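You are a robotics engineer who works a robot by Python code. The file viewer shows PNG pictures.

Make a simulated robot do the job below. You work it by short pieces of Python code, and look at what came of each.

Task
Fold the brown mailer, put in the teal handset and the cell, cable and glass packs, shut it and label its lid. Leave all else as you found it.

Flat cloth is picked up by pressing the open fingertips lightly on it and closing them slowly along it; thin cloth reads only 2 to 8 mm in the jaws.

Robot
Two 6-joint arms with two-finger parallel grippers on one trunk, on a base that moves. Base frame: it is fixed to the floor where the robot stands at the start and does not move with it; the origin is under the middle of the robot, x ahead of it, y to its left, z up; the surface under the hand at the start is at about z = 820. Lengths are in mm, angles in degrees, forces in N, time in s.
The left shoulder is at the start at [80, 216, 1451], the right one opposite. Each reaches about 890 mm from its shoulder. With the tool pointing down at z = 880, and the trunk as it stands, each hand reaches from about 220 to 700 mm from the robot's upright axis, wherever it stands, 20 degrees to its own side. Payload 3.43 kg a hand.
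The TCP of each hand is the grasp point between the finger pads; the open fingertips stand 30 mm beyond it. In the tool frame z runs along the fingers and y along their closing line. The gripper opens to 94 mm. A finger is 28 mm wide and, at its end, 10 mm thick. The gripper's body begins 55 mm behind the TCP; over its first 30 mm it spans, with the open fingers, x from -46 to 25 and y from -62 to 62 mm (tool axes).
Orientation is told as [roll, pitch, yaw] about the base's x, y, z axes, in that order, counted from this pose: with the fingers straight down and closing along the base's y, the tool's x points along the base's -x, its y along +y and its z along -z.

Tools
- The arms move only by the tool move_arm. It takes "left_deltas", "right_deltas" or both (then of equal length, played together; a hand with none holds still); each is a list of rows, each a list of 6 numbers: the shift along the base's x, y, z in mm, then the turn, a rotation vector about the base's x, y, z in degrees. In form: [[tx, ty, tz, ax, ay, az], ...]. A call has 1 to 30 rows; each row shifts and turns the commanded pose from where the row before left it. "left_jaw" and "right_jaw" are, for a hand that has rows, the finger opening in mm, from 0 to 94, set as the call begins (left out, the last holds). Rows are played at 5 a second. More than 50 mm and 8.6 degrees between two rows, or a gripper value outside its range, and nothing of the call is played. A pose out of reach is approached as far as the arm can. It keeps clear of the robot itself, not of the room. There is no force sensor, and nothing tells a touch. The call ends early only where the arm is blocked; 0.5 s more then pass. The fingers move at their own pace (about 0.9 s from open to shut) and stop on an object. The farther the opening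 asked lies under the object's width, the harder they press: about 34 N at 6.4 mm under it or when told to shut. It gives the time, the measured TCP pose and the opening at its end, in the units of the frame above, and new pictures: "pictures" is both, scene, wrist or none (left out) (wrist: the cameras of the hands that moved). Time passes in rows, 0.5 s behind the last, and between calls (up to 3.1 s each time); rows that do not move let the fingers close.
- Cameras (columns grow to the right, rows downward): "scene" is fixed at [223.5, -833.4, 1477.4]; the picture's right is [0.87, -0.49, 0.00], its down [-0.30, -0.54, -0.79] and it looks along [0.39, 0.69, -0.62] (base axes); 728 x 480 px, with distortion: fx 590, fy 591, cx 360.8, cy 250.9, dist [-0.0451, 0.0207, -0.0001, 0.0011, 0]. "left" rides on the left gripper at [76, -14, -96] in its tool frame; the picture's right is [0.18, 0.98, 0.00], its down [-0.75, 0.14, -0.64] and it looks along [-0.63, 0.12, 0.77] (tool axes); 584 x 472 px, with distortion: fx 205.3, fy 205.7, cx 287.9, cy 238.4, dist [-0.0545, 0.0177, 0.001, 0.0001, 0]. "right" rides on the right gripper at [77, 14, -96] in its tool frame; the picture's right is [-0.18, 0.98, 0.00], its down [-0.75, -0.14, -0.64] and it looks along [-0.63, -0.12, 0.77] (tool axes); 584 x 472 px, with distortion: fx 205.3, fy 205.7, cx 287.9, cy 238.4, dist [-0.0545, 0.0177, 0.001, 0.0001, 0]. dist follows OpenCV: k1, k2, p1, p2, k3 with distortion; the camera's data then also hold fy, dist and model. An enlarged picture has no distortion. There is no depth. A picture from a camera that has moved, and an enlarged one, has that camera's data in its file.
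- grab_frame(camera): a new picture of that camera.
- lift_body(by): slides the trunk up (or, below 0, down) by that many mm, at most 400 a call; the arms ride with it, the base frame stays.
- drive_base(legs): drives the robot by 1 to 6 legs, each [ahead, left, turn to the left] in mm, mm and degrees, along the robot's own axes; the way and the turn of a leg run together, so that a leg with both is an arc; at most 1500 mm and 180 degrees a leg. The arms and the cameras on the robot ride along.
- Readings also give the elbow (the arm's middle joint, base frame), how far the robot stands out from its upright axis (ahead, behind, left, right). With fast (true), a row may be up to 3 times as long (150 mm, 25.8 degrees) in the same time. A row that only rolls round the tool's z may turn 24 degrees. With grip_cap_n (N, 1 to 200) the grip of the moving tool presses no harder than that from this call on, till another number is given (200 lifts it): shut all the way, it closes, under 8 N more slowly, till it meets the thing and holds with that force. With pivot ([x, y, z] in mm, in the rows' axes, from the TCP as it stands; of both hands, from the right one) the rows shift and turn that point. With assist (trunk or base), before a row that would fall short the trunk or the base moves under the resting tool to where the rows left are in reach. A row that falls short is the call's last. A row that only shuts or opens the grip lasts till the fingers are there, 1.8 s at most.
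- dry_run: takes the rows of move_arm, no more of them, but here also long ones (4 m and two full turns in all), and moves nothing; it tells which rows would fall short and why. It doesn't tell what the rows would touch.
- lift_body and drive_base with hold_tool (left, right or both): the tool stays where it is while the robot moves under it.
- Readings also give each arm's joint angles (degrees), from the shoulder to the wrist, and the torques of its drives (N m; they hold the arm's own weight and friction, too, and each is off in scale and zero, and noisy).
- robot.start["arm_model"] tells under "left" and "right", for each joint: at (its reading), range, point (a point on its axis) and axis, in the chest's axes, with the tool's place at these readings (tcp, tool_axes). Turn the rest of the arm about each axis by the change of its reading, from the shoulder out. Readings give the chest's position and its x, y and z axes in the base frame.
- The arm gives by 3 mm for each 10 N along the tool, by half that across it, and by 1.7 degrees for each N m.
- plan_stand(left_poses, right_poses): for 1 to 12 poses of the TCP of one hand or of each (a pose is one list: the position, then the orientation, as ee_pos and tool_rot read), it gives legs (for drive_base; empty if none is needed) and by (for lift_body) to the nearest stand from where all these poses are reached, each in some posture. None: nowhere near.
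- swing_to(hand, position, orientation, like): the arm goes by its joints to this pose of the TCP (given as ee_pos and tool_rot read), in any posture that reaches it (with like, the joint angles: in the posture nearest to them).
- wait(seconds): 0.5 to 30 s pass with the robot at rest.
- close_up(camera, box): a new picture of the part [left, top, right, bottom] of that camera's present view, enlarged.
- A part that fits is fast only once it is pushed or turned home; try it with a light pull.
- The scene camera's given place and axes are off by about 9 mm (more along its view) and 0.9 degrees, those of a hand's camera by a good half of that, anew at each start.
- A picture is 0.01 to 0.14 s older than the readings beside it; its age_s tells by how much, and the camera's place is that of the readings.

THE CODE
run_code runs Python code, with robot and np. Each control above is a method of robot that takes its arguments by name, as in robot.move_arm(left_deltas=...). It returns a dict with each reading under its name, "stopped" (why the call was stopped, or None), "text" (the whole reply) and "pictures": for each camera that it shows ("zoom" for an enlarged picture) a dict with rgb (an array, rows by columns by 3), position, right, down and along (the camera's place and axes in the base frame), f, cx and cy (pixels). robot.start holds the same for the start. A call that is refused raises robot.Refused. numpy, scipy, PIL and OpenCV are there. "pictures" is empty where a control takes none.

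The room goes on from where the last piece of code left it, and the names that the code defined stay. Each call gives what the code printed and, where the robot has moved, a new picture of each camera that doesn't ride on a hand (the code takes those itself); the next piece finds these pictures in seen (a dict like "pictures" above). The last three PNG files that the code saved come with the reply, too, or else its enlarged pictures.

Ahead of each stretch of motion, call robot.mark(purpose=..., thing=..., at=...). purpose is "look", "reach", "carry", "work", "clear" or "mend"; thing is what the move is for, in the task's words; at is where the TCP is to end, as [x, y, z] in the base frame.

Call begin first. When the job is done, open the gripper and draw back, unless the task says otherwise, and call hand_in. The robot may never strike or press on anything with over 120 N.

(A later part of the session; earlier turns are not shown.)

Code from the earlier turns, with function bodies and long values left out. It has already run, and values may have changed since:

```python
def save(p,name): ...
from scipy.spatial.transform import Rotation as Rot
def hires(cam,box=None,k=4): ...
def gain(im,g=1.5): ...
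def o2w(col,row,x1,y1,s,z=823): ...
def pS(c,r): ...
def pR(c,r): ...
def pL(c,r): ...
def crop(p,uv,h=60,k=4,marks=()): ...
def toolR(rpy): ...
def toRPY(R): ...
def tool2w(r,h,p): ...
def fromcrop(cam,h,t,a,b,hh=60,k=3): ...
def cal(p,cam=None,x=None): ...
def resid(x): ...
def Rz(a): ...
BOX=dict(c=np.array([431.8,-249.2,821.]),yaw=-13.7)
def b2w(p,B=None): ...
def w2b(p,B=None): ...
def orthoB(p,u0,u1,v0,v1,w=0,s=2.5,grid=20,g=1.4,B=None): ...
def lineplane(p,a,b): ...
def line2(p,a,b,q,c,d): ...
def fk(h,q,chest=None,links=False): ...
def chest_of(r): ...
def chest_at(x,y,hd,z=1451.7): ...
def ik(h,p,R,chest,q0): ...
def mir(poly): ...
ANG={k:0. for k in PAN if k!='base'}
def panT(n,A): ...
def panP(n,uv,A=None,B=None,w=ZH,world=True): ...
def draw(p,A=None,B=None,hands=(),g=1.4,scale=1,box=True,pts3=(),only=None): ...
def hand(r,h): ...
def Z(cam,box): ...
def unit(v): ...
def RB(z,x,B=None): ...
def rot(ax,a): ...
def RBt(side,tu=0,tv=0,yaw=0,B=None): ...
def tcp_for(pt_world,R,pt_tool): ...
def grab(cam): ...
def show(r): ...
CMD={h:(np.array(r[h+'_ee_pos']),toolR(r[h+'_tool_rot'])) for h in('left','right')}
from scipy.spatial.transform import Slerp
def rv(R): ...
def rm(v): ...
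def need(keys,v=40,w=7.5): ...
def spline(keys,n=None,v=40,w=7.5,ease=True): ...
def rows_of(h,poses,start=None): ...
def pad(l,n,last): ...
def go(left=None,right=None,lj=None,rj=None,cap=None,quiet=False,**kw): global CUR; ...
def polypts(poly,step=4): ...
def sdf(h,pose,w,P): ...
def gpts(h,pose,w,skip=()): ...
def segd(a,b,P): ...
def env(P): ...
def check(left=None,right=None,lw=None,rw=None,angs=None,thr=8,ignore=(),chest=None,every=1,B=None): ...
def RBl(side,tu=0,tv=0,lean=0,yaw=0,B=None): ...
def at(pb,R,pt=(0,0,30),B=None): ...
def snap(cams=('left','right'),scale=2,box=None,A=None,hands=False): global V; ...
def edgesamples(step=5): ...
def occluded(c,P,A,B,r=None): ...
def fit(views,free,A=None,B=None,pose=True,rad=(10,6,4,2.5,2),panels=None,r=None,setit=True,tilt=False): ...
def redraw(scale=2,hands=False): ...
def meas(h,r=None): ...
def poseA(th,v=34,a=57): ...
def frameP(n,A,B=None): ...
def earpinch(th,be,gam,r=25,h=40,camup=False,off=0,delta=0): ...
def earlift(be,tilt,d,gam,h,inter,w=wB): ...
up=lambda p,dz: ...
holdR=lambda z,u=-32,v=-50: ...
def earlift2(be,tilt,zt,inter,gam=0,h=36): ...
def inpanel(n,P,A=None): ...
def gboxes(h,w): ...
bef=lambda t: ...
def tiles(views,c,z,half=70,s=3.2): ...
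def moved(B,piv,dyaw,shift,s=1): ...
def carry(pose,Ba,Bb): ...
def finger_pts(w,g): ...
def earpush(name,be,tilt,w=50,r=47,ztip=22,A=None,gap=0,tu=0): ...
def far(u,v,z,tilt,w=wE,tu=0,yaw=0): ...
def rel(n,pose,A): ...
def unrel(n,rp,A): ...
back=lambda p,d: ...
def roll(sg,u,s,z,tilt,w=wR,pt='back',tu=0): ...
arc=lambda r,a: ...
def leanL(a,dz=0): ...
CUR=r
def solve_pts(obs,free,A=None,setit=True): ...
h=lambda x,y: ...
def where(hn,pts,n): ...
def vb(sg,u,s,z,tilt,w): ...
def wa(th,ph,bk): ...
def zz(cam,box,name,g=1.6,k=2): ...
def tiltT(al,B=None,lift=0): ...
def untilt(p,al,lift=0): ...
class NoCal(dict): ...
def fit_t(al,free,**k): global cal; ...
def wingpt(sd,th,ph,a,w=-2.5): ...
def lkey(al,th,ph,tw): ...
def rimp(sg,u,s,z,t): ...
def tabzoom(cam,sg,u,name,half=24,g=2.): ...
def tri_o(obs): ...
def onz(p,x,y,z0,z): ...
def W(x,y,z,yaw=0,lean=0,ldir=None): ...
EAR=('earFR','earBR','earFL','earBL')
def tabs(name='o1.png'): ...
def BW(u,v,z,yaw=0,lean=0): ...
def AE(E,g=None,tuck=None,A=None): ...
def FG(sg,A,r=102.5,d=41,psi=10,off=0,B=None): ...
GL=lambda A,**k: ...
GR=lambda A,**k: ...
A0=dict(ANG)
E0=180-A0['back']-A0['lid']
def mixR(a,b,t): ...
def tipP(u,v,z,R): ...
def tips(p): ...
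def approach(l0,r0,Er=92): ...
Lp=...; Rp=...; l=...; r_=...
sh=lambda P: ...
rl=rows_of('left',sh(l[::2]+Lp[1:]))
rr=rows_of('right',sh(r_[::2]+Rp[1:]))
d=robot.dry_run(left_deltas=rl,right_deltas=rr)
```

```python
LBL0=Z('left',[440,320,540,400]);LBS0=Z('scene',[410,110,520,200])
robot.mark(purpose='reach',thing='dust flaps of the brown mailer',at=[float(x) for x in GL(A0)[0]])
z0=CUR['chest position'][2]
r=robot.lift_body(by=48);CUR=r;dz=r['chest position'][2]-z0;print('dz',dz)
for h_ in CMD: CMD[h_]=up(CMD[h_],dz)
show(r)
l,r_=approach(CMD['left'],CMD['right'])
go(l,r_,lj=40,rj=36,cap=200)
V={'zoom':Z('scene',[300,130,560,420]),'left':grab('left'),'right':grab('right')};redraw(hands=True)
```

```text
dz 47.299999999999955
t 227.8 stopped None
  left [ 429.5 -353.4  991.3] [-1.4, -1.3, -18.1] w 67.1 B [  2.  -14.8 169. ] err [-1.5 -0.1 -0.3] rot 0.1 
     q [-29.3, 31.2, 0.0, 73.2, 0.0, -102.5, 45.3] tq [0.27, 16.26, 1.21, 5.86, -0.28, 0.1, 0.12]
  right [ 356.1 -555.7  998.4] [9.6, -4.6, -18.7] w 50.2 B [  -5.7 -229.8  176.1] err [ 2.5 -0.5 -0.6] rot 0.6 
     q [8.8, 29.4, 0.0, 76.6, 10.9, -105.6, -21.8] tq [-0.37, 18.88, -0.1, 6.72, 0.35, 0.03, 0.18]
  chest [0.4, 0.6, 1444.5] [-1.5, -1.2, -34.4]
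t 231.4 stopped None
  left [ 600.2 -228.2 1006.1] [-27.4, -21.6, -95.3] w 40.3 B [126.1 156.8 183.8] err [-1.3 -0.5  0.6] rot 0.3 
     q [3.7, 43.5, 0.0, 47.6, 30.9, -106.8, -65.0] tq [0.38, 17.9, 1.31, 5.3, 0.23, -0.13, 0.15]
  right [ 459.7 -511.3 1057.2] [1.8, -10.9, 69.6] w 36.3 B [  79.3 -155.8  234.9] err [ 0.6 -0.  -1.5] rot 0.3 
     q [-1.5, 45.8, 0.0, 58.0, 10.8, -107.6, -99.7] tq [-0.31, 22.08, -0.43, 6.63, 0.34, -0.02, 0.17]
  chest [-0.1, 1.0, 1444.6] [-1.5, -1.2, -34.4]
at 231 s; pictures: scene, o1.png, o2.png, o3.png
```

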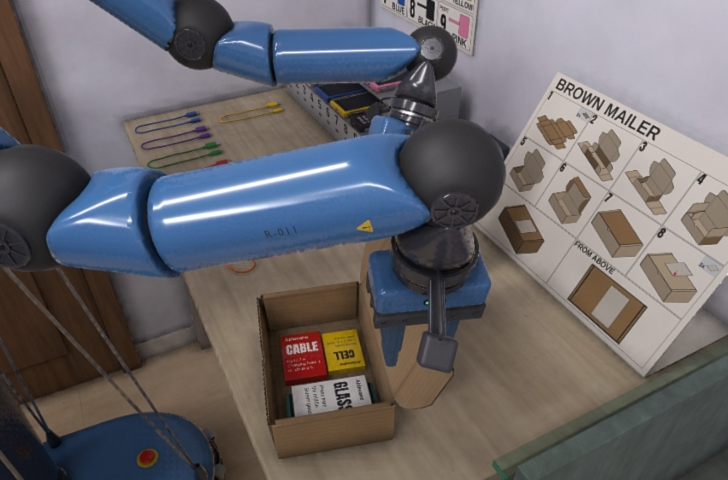

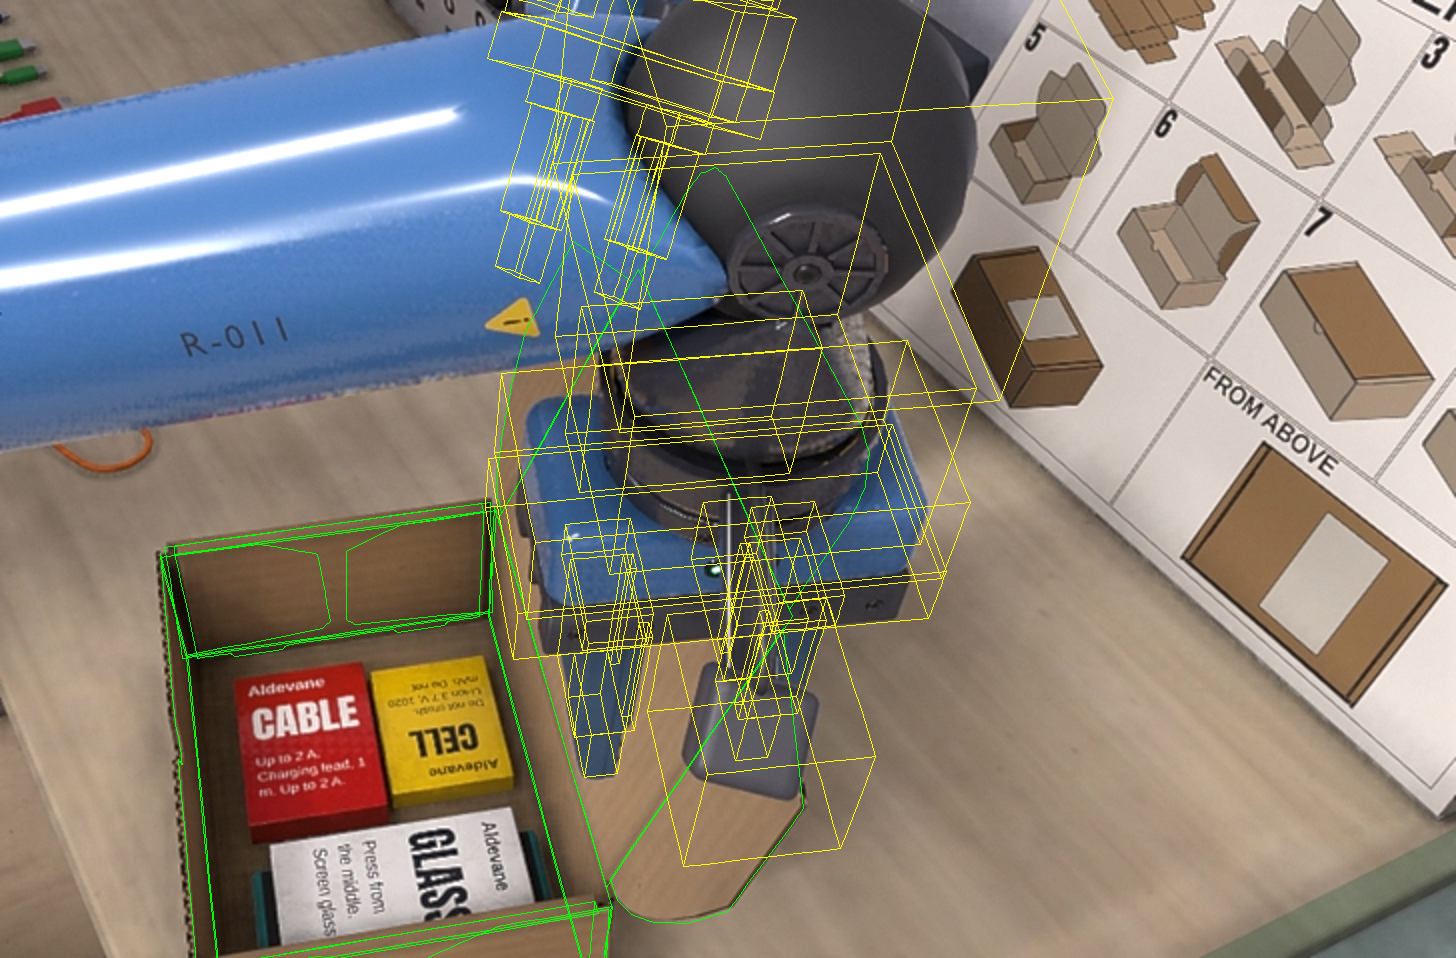

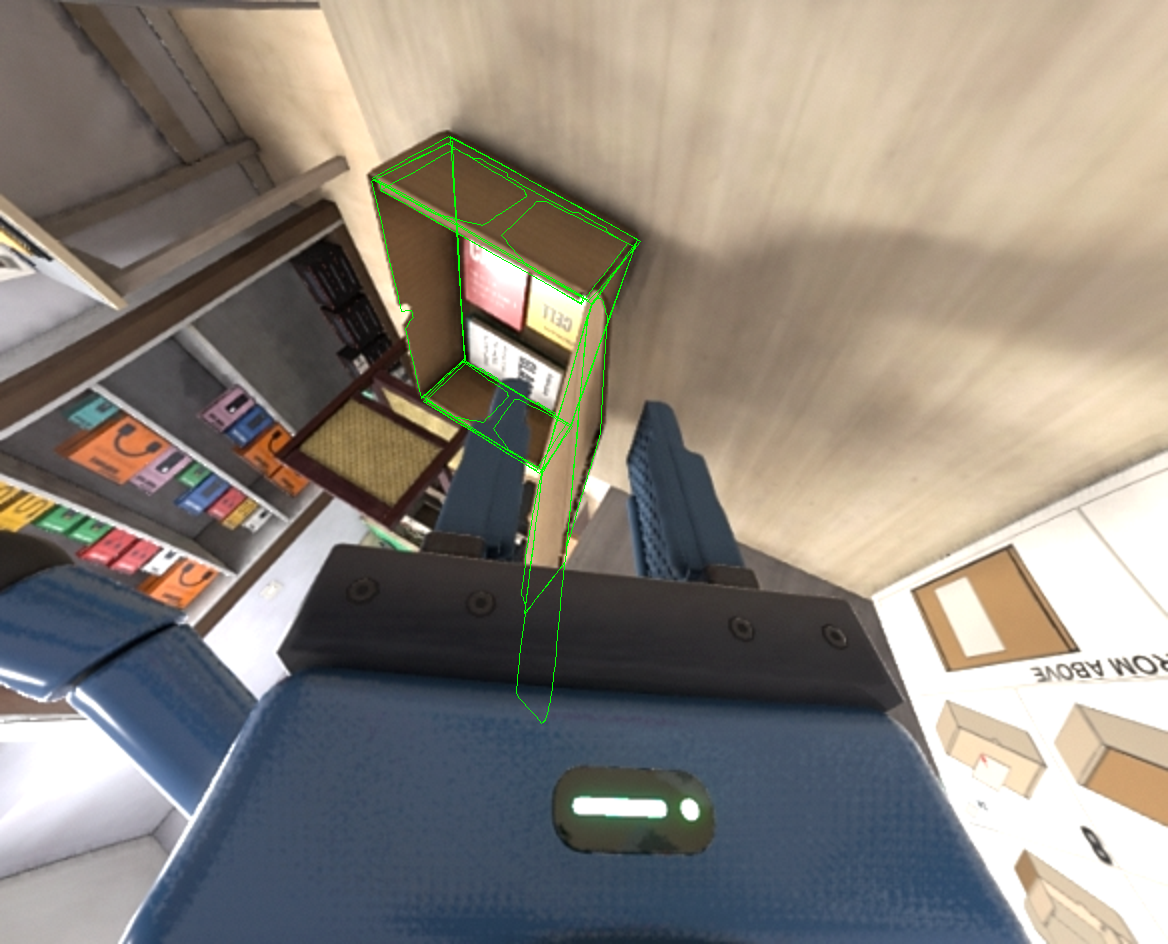

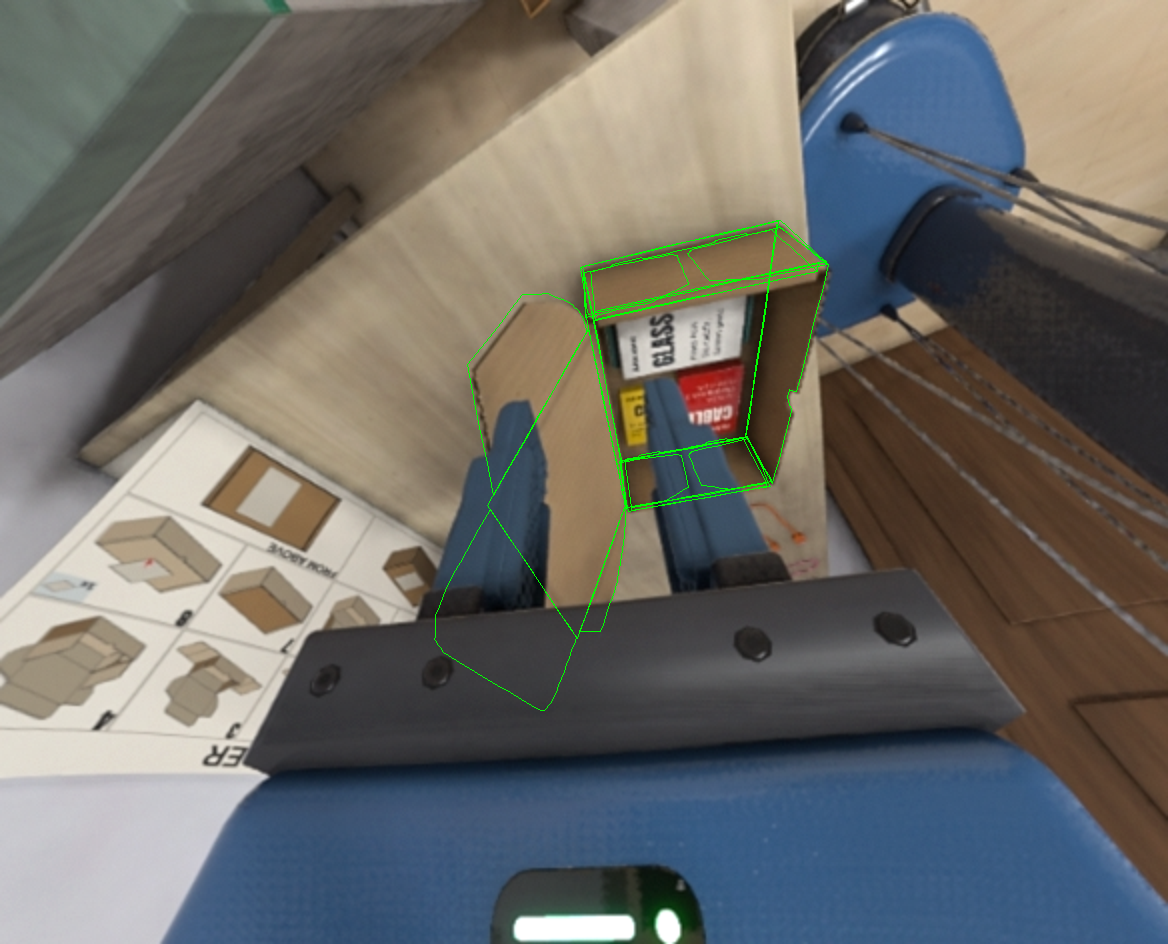

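```python
V={'zoom':Z('scene',[230,250,470,470]),'left':Z('left',[170,50,340,290]),'right':Z('right',[220,100,430,290])}
for k_ in V:
    a,b=fit([V[k_]],['lid'],panels=['front','outL','outR','rimL','rimR','dustL','dustR'],rad=(5,3,2),setit=False);print(k_,np.round(w2b(b['c']),1))
a,b=fit(list(V.values()),['lid','back','front','dustL','dustR'],panels=['front','outL','outR','rimL','rimR','dustL','dustR'],rad=(5,3,2),setit=False);print(np.round(w2b(b['c']),1))
for i,(c,p) in enumerate(V.items()): save(draw(cal(p),a,b,scale=2,g=1.2),'o%d.png'%(i+1))
```

```text
fit c [ 432.1 -338.3  822.3] yaw -17.7 {'lid': -22.1} med 0.38 323
zoom [-0.1  0.4  0. ]
fit c [ 431.6 -335.7  822.3] yaw -17.2 {'lid': -22.7} med 0.30 313
left [-1.4  2.8  0. ]
fit c [ 431.9 -336.2  822.3] yaw -17.7 {'lid': -21.6} med 0.36 295
right [-1.   2.3  0. ]
fit c [ 432.7 -336.4  822.3] yaw -17.8 {'lid': -23.6, 'back': 88.0, 'front': 85.1, 'dustL': 1.5, 'dustR': 1.4} med 0.49 918
[-0.1  2.4  0. ]
at 231 s; pictures: o1.png, o2.png, o3.png
```

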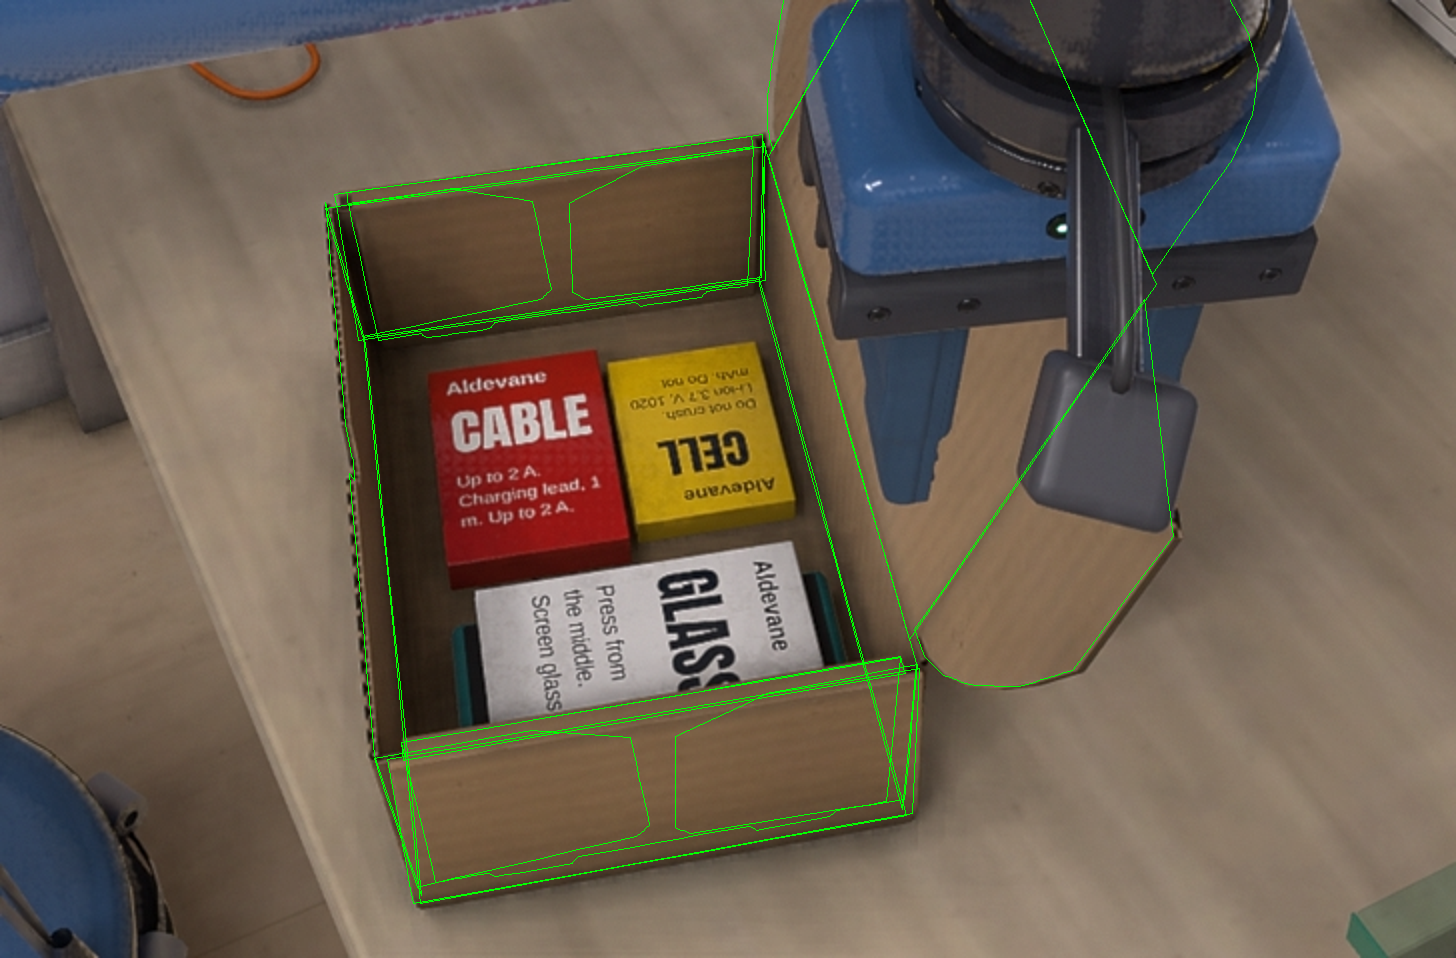

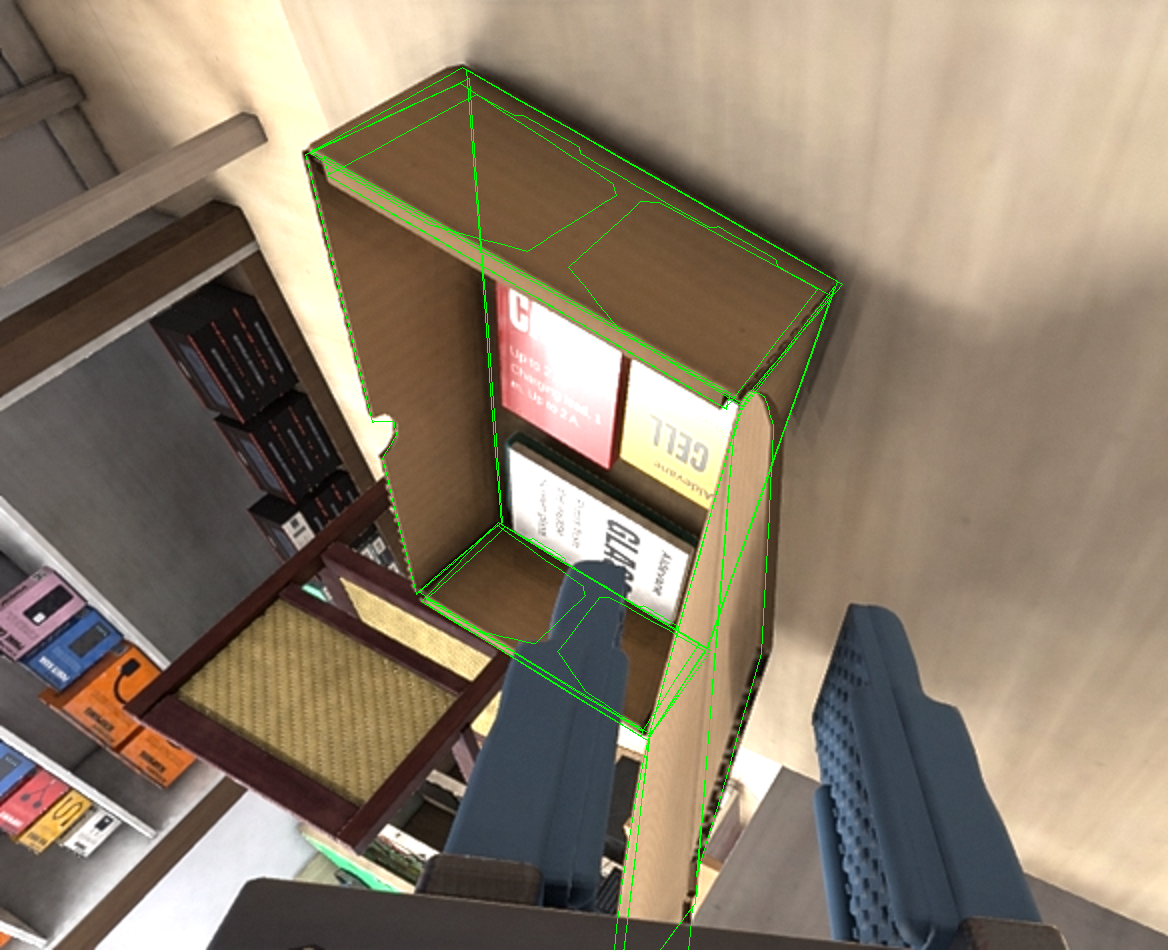

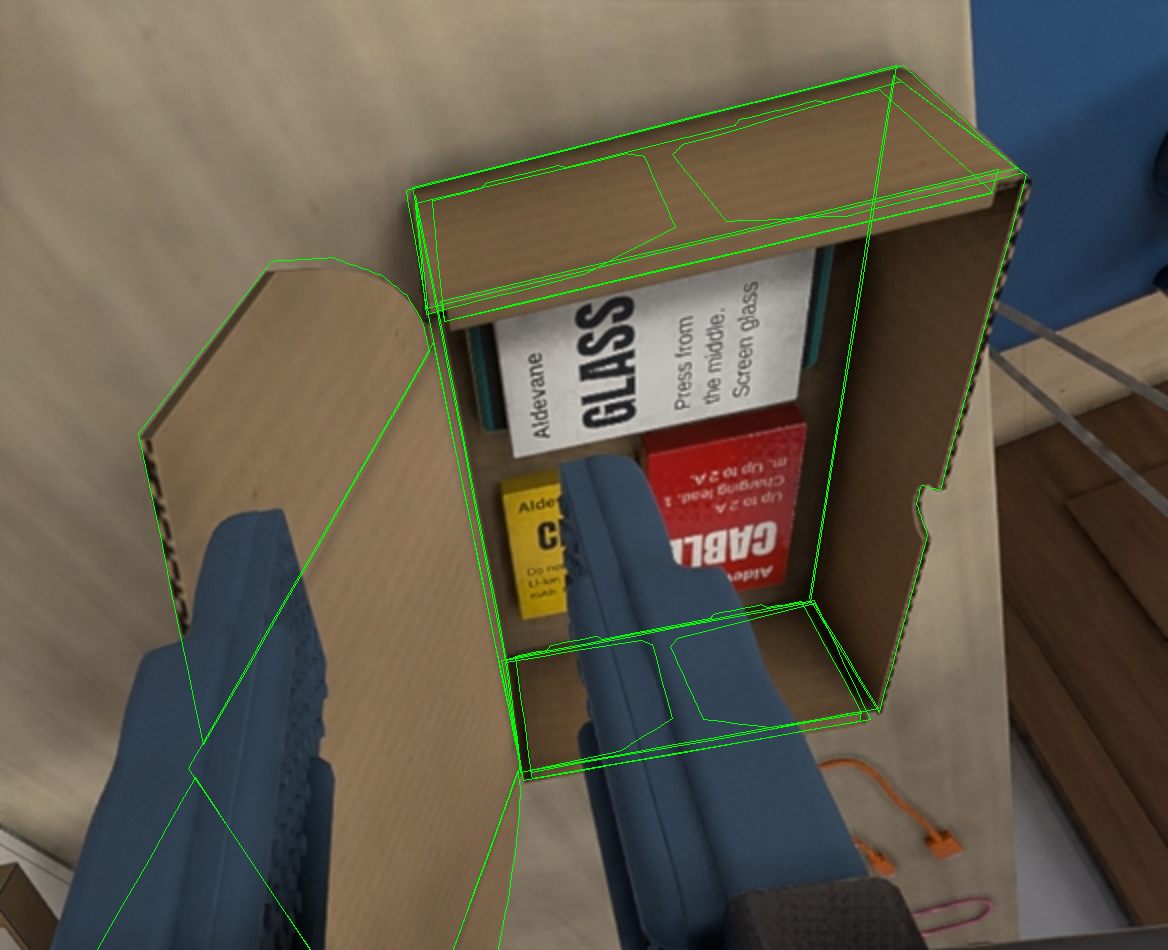

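```python
BOX['c']=np.array([432.2,-336.1,822.3]);BOX['yaw']=-17.6
ANG.update(back=87.3,lid=-22.7,front=85.5,dustL=1.6,dustR=1.6);A0=dict(ANG);E0=180-A0['back']-A0['lid']
where('left',[(0,30)],'dustL')
m=meas('left');q=inpanel('dustL',m[0]+m[1][:,2]*30);rL,dL=q[0]-139.5,q[1]-102;print(E0,rL,dL)
GL=lambda A,**k:FG(1,A,**{**dict(r=rL,d=dL,psi=25),**k})
eL=m[0]-CMD['left'][0]
shf=lambda p,e:(p[0]-e,p[1])
robot.mark(purpose='work',thing='lid of the brown mailer (by its left dust flap)',at=[float(x) for x in GL(AE(92))[0]])
go([shf(GL(A0),eL)]*5,lj=0)
As=[AE(E) for E in E0+(92-E0)*np.array([.1,.28,.48,.68,.86,1])]
go([shf(GL(a),eL) for a in As]);ANG.update(As[-1])
V={'zoom':Z('scene',[230,250,470,470]),'left':Z('left',[170,50,340,290]),'right':Z('right',[220,100,430,290])}
redraw()
```

```text
0 30 [116.1 141.1 159. ] [240.4 141.2  -0.8]
115.4 100.94729994742713 39.155116825982134
t 233.0 stopped None
  left [ 600.3 -228.  1005.9] [-27.0, -21.5, -95.3] w 2.1 B [127.5 153.9 183.6] err [-1.2 -0.4  0.5] rot 0.6 
     q [3.7, 43.2, 0.0, 48.2, 30.8, -106.9, -64.9] tq [0.09, 18.46, 1.35, 5.42, 0.49, -0.31, 0.19]
  right [ 460.2 -511.4 1057.2] [1.8, -10.9, 69.6] w 36.3 B [  79.7 -158.6  234.9] err [ 1.1 -0.1 -1.5] rot 0.3 
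     q [-1.5, 45.8, 0.0, 57.9, 10.8, -107.6, -99.7] tq [-0.41, 22.16, -0.3, 6.21, 0.34, 0.01, 0.16]
  chest [0.5, 0.9, 1444.6] [-1.5, -1.2, -34.4]
t 234.8 stopped None
  left [ 550.2 -212.3 1019.5] [-2.2, -24.7, -105.2] w 2.1 B [ 75.  153.7 197.2] err [-3.  -0.   2.5] rot 0.3 
     q [0.4, 21.2, 0.0, 91.0, 24.9, -104.6, -63.9] tq [0.1, 13.78, 1.27, 5.34, 0.23, 0.27, 0.02]
  right [ 460.2 -511.3 1057.2] [1.8, -10.9, 69.6] w 36.3 B [  79.7 -158.5  234.9] err [ 1.1 -0.  -1.5] rot 0.3 
     q [-1.5, 45.8, 0.0, 57.9, 10.8, -107.6, -99.7] tq [-0.34, 21.98, -0.48, 6.69, 0.33, -0.01, 0.15]
  chest [0.4, 1.0, 1444.6] [-1.5, -1.2, -34.4]
at 235 s; pictures: scene, o1.png, o2.png, o3.png
```

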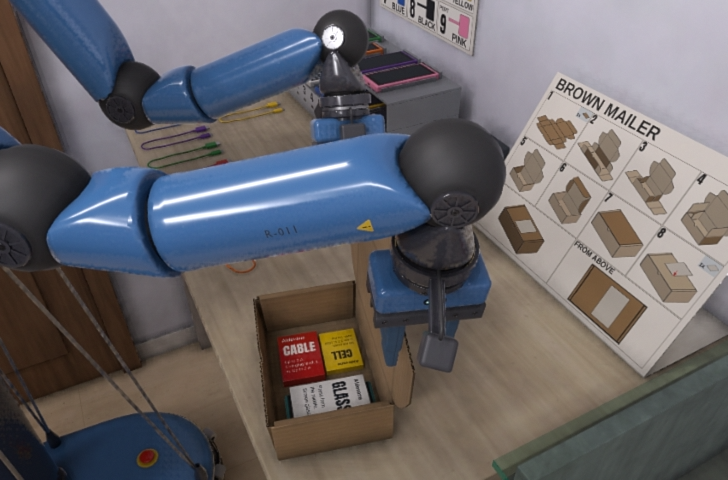

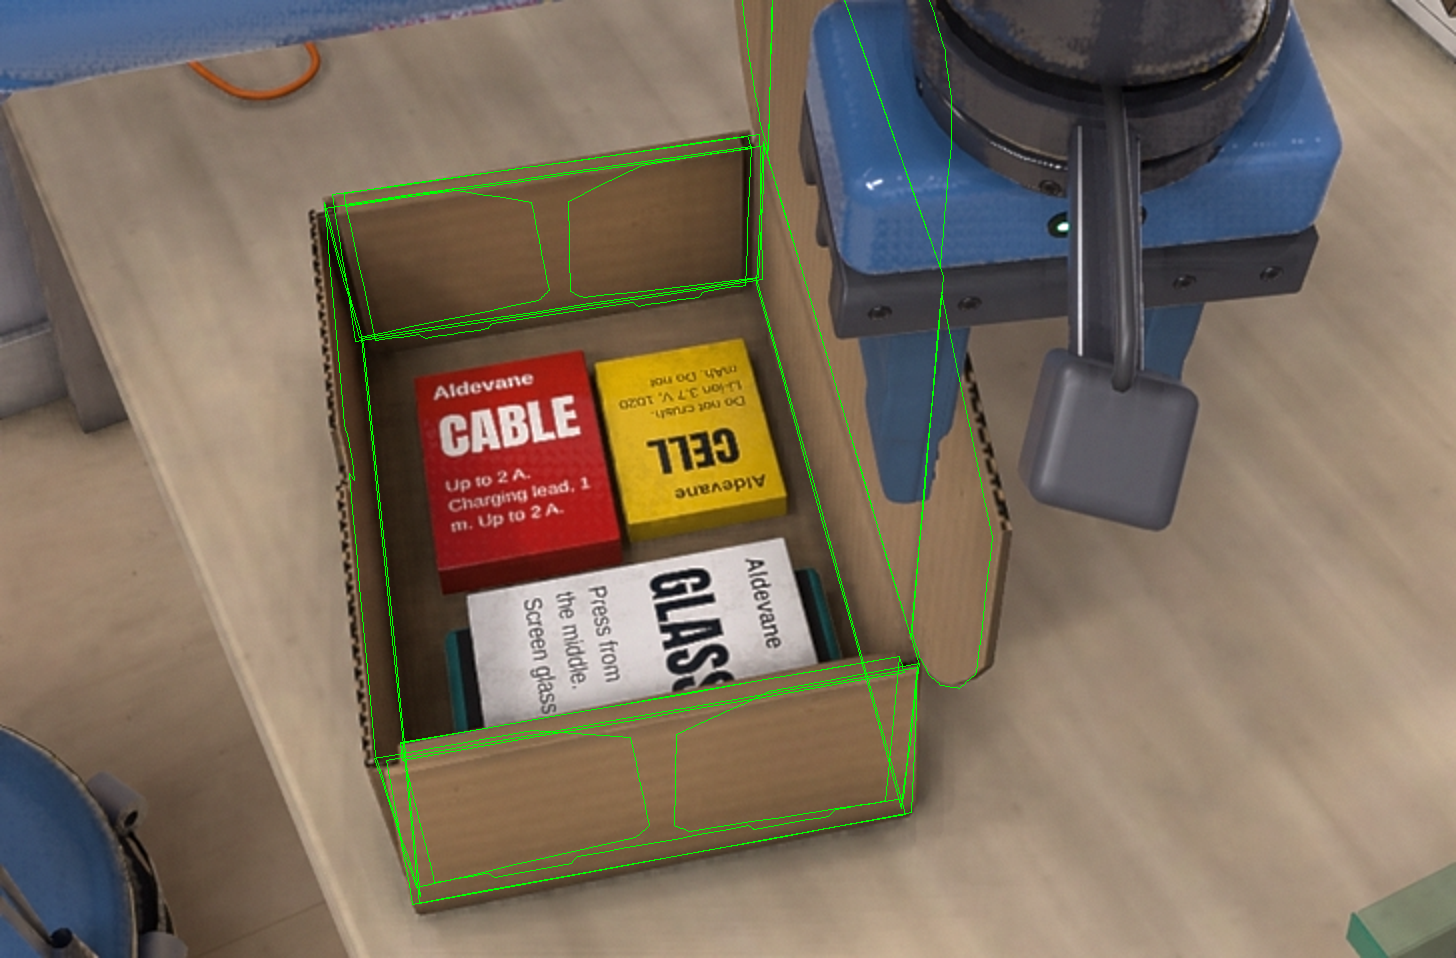

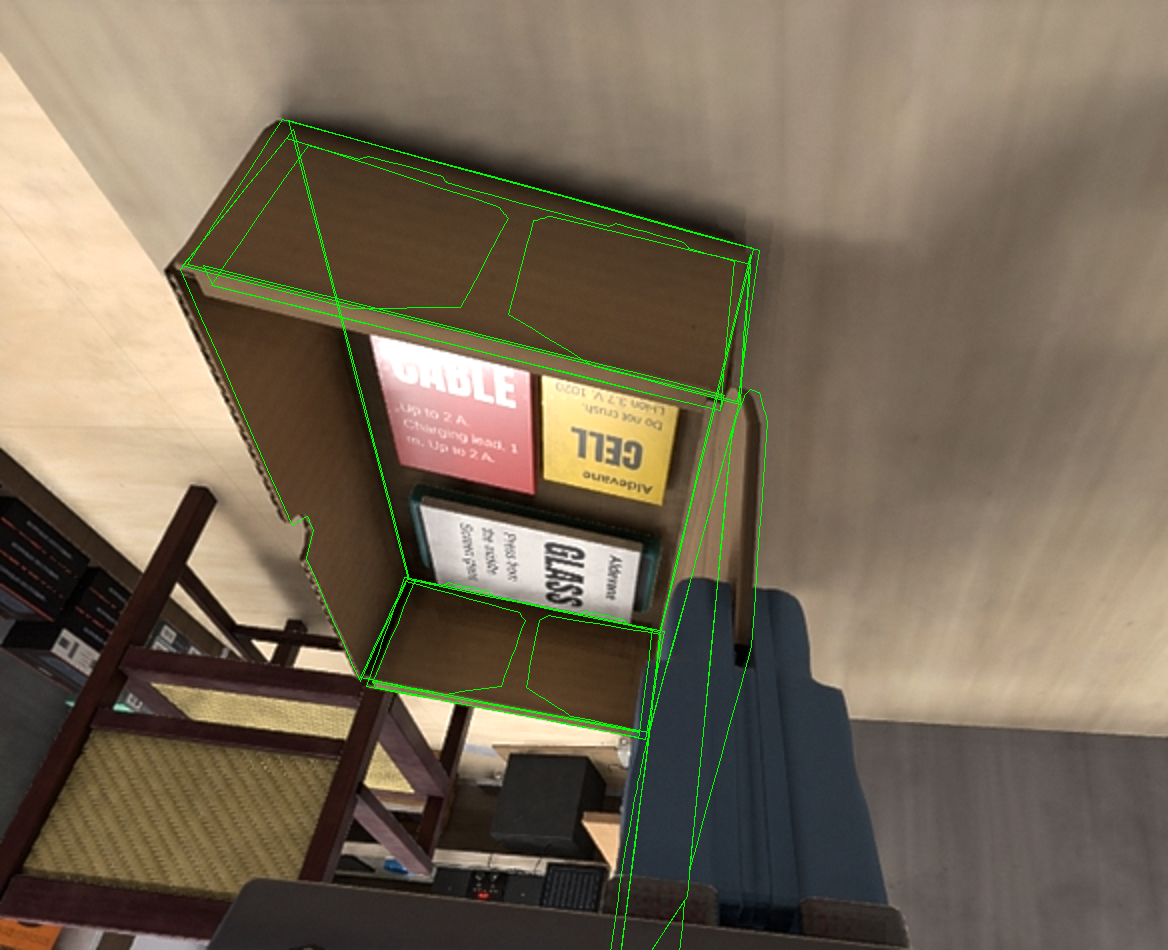

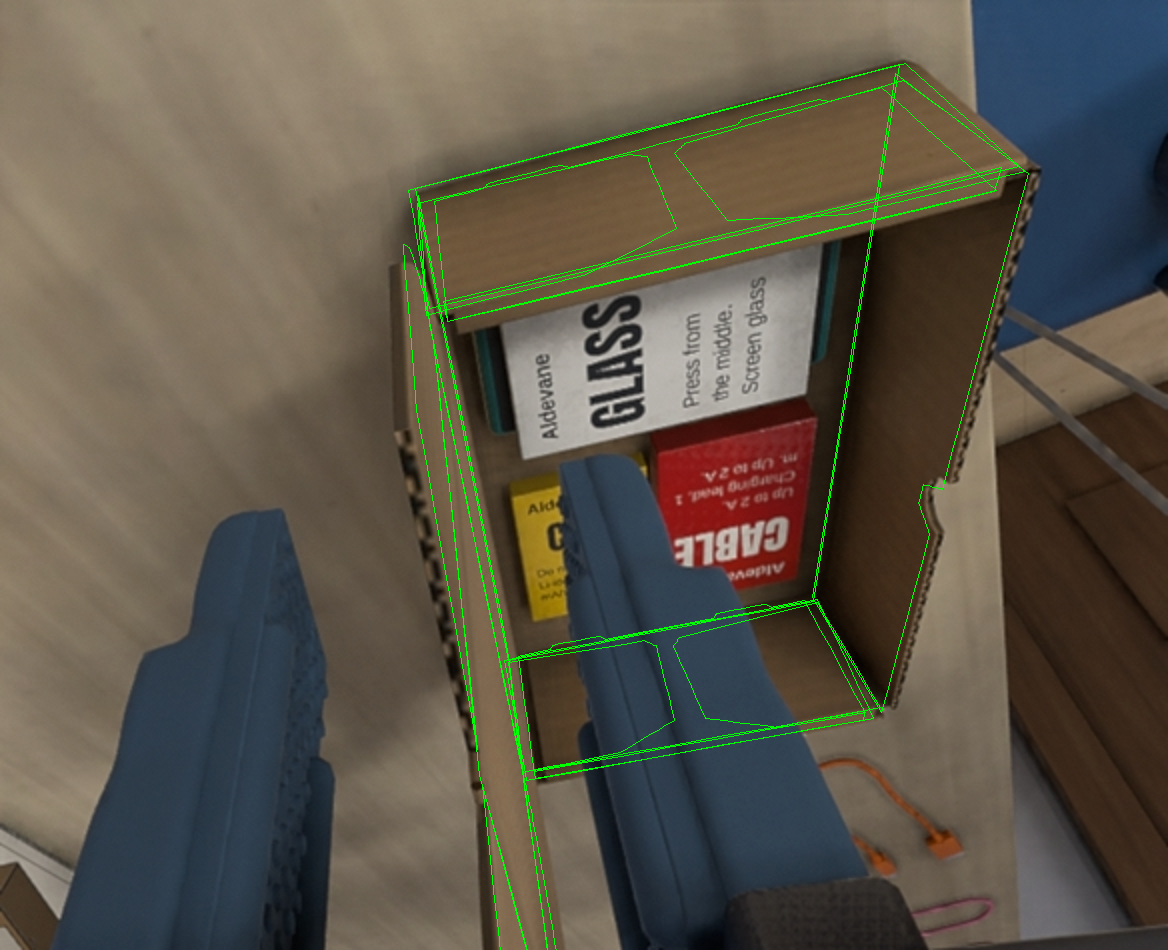

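```python
for k_ in ('left','right'):
    a,b=fit([V[k_]],['lid'],panels=['front','outL','outR','rimL','rimR','dustL','dustR'],rad=(5,3,2),setit=False);print(k_,np.round(w2b(b['c']),1))
a,b=fit([V['left'],V['right']],['lid','back','dustR'],panels=['front','outL','outR','rimL','rimR','dustL','dustR'],rad=(5,3,2),setit=False);print(np.round(w2b(b['c']),1))
m=meas('left')
print('left grip in flap', np.round((w2b(m[0]+m[1][:,2]*30,b)-panT('dustL',a)[1])@panT('dustL',a)[0],1), rL+139.5,dL+102)
print(np.round(GR(a,B=b)[0]-GR(ANG)[0],1))
for i,(c,p) in enumerate(V.items()): save(draw(cal(p),a,b,scale=2,g=1.2),'o%d.png'%(i+1))
```

```text
fit c [ 430.5 -335.5  822.3] yaw -17.0 {'lid': -0.9} med 0.19 323
left [-1.8  0.   0. ]
fit c [ 430.5 -336.2  822.3] yaw -17.2 {'lid': -0.3} med 0.37 288
right [-1.6 -0.6  0. ]
fit c [ 430.7 -335.7  822.3] yaw -17.2 {'lid': -3.6, 'back': 89.3, 'dustR': 1.5} med 0.33 614
[-1.5 -0.1  0. ]
left grip in flap [242.3 140.7   0.4] 240.44729994742713 141.15511682598213
[ 2.8 -0.4 -0.2]
at 235 s; pictures: o1.png, o2.png, o3.png
```

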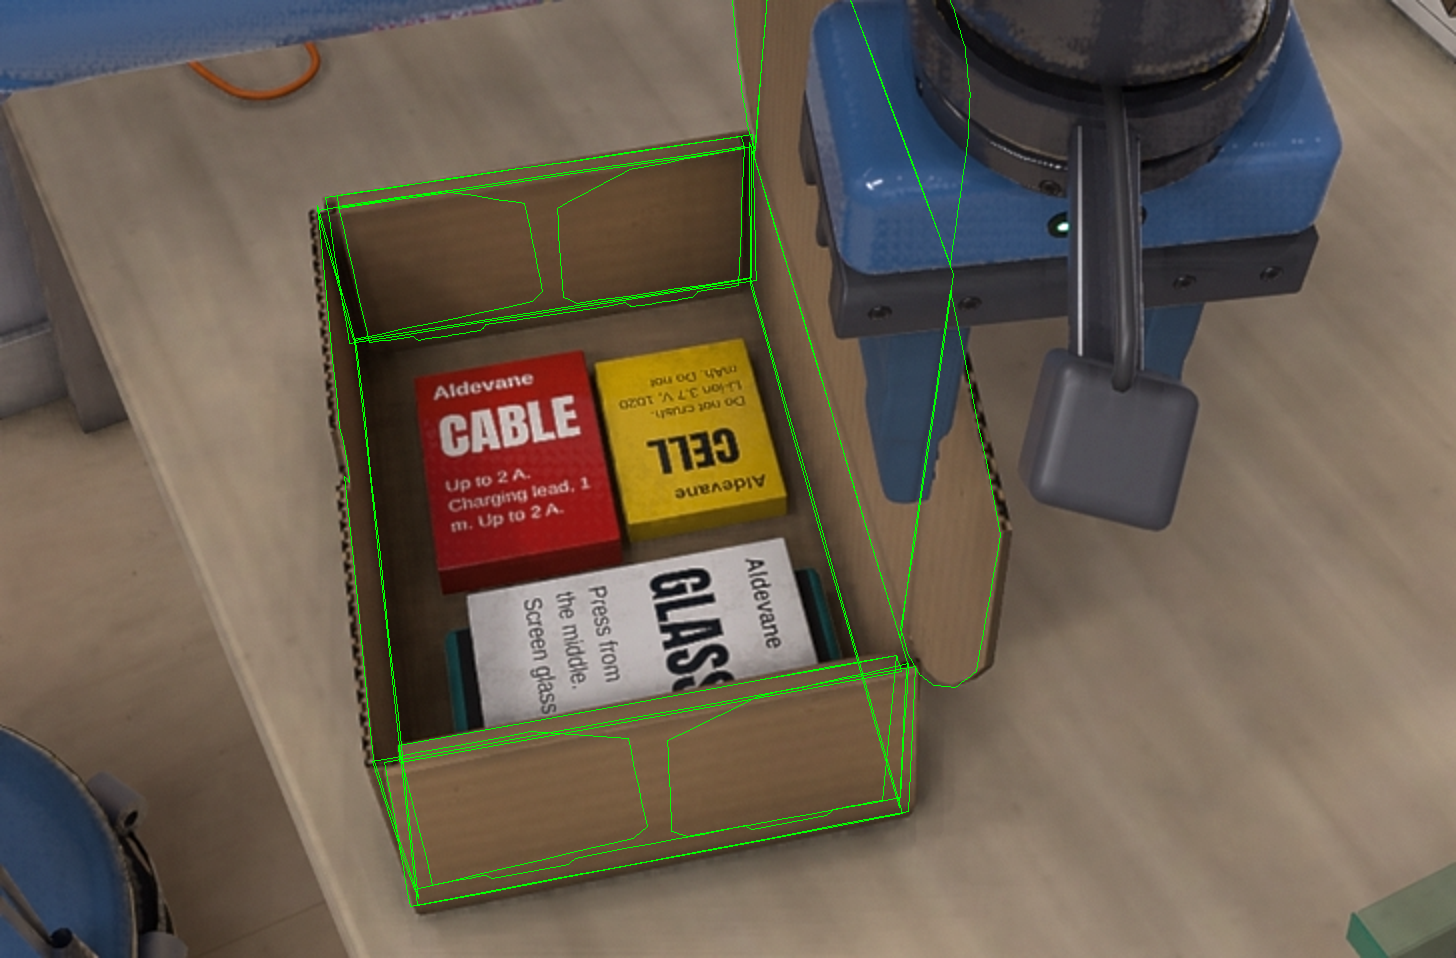

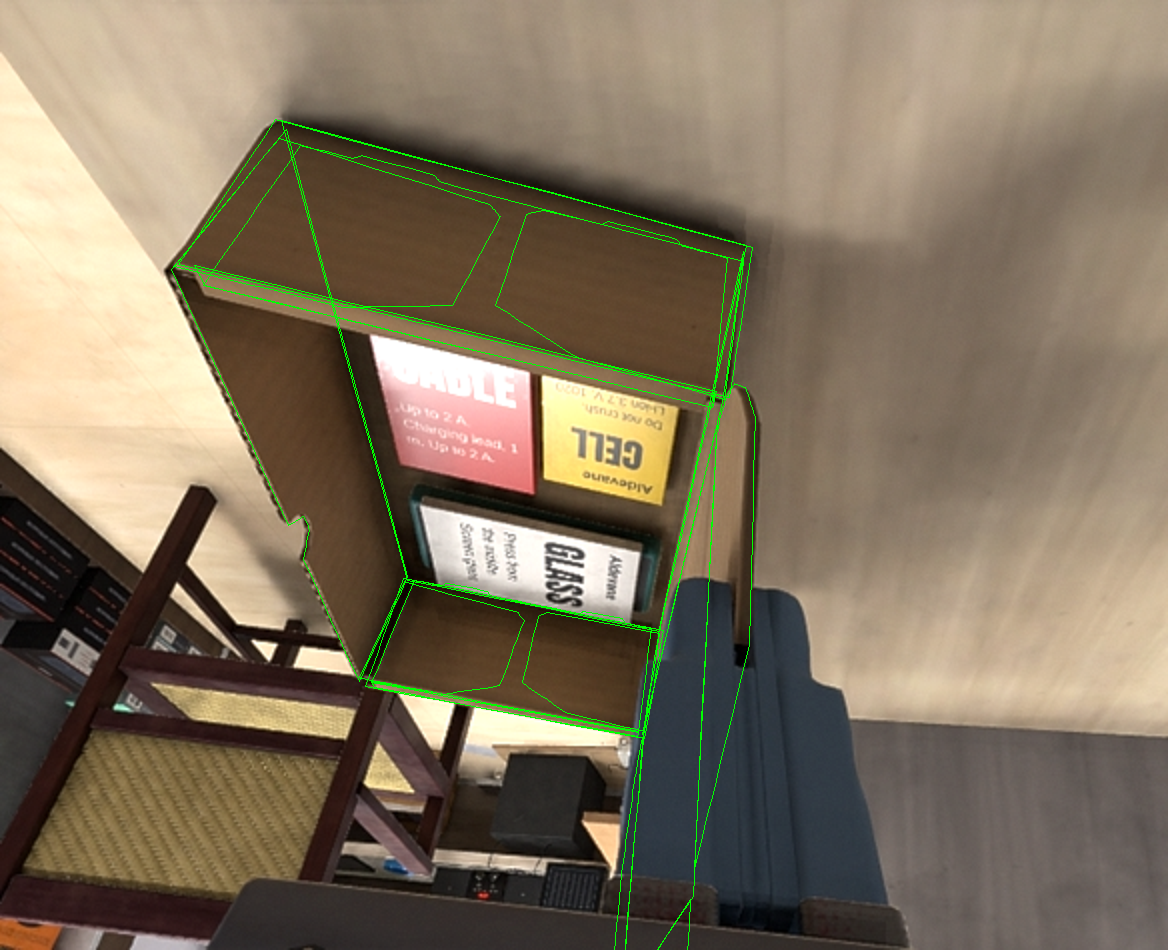

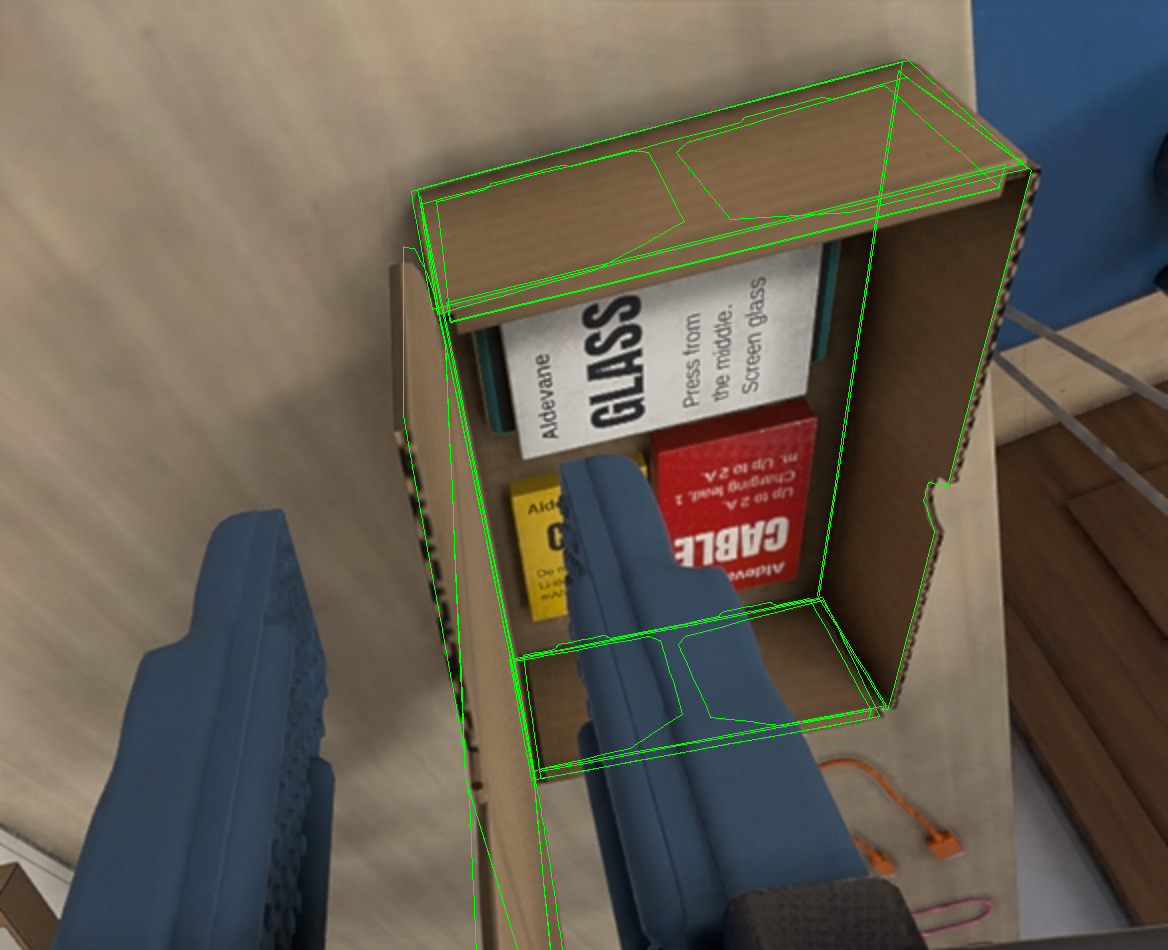

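```python
BOX['c']=np.array([431.6,-335.9,822.3]);BOX['yaw']=-17.4
ANG['back']=87.5;ANG.update(AE(92.5,1.6))
eL=np.array([-2.6,0,2.2]);eR=np.array([1.0,0,-0.8])
GR=lambda A,**k:FG(-1,A,**{**dict(r=102,d=40,psi=11),**k})
gr=shf(GR(ANG),eR);gl=shf(GL(ANG),eL)
robot.mark(purpose='reach',thing='right dust flap of the brown mailer',at=[float(x) for x in gr[0]])
r_=spline([CMD['right'],gr],n=3);l=spline([CMD['left'],gl],n=3)
go(l,r_,quiet=True)
go(right=[gr]*4,rj=0)
where('left',[(0,30)],'dustL');where('right',[(0,30)],'dustR')
V={'left':Z('left',[170,50,340,290]),'right':Z('right',[220,100,430,290])}
redraw()
```

```text
t 237.1 stopped None
  left [ 552.5 -211.  1017.8] [-2.2, -24.7, -105.2] w 2.1 B [ 78.  155.3 195.5] err [-1.8  1.4  2.4] rot 0.6 
     q [0.5, 21.3, 0.0, 90.5, 25.0, -104.4, -64.1] tq [0.32, 13.49, 1.27, 5.56, 0.05, 0.44, 0.12]
  right [ 460.8 -500.3 1019.8] [2.4, -10.5, 70.6] w 1.8 B [  77.  -148.1  197.5] err [-0.  -0.2 -1.9] rot 0.4 
     q [-2.6, 44.7, 0.0, 53.6, 10.0, -102.7, -100.7] tq [-0.31, 23.51, -0.09, 6.93, 0.37, 0.19, 0.2]
  chest [0.2, 0.9, 1444.6] [-1.5, -1.2, -34.4]
0 30 [ 77.3 142.8 168.3] [240.6 142.8  -1.3]
0 30 [  76.  -142.6  168. ] [ 240.3 -142.7    0. ]
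at 237 s; pictures: scene, o1.png, o2.png
```

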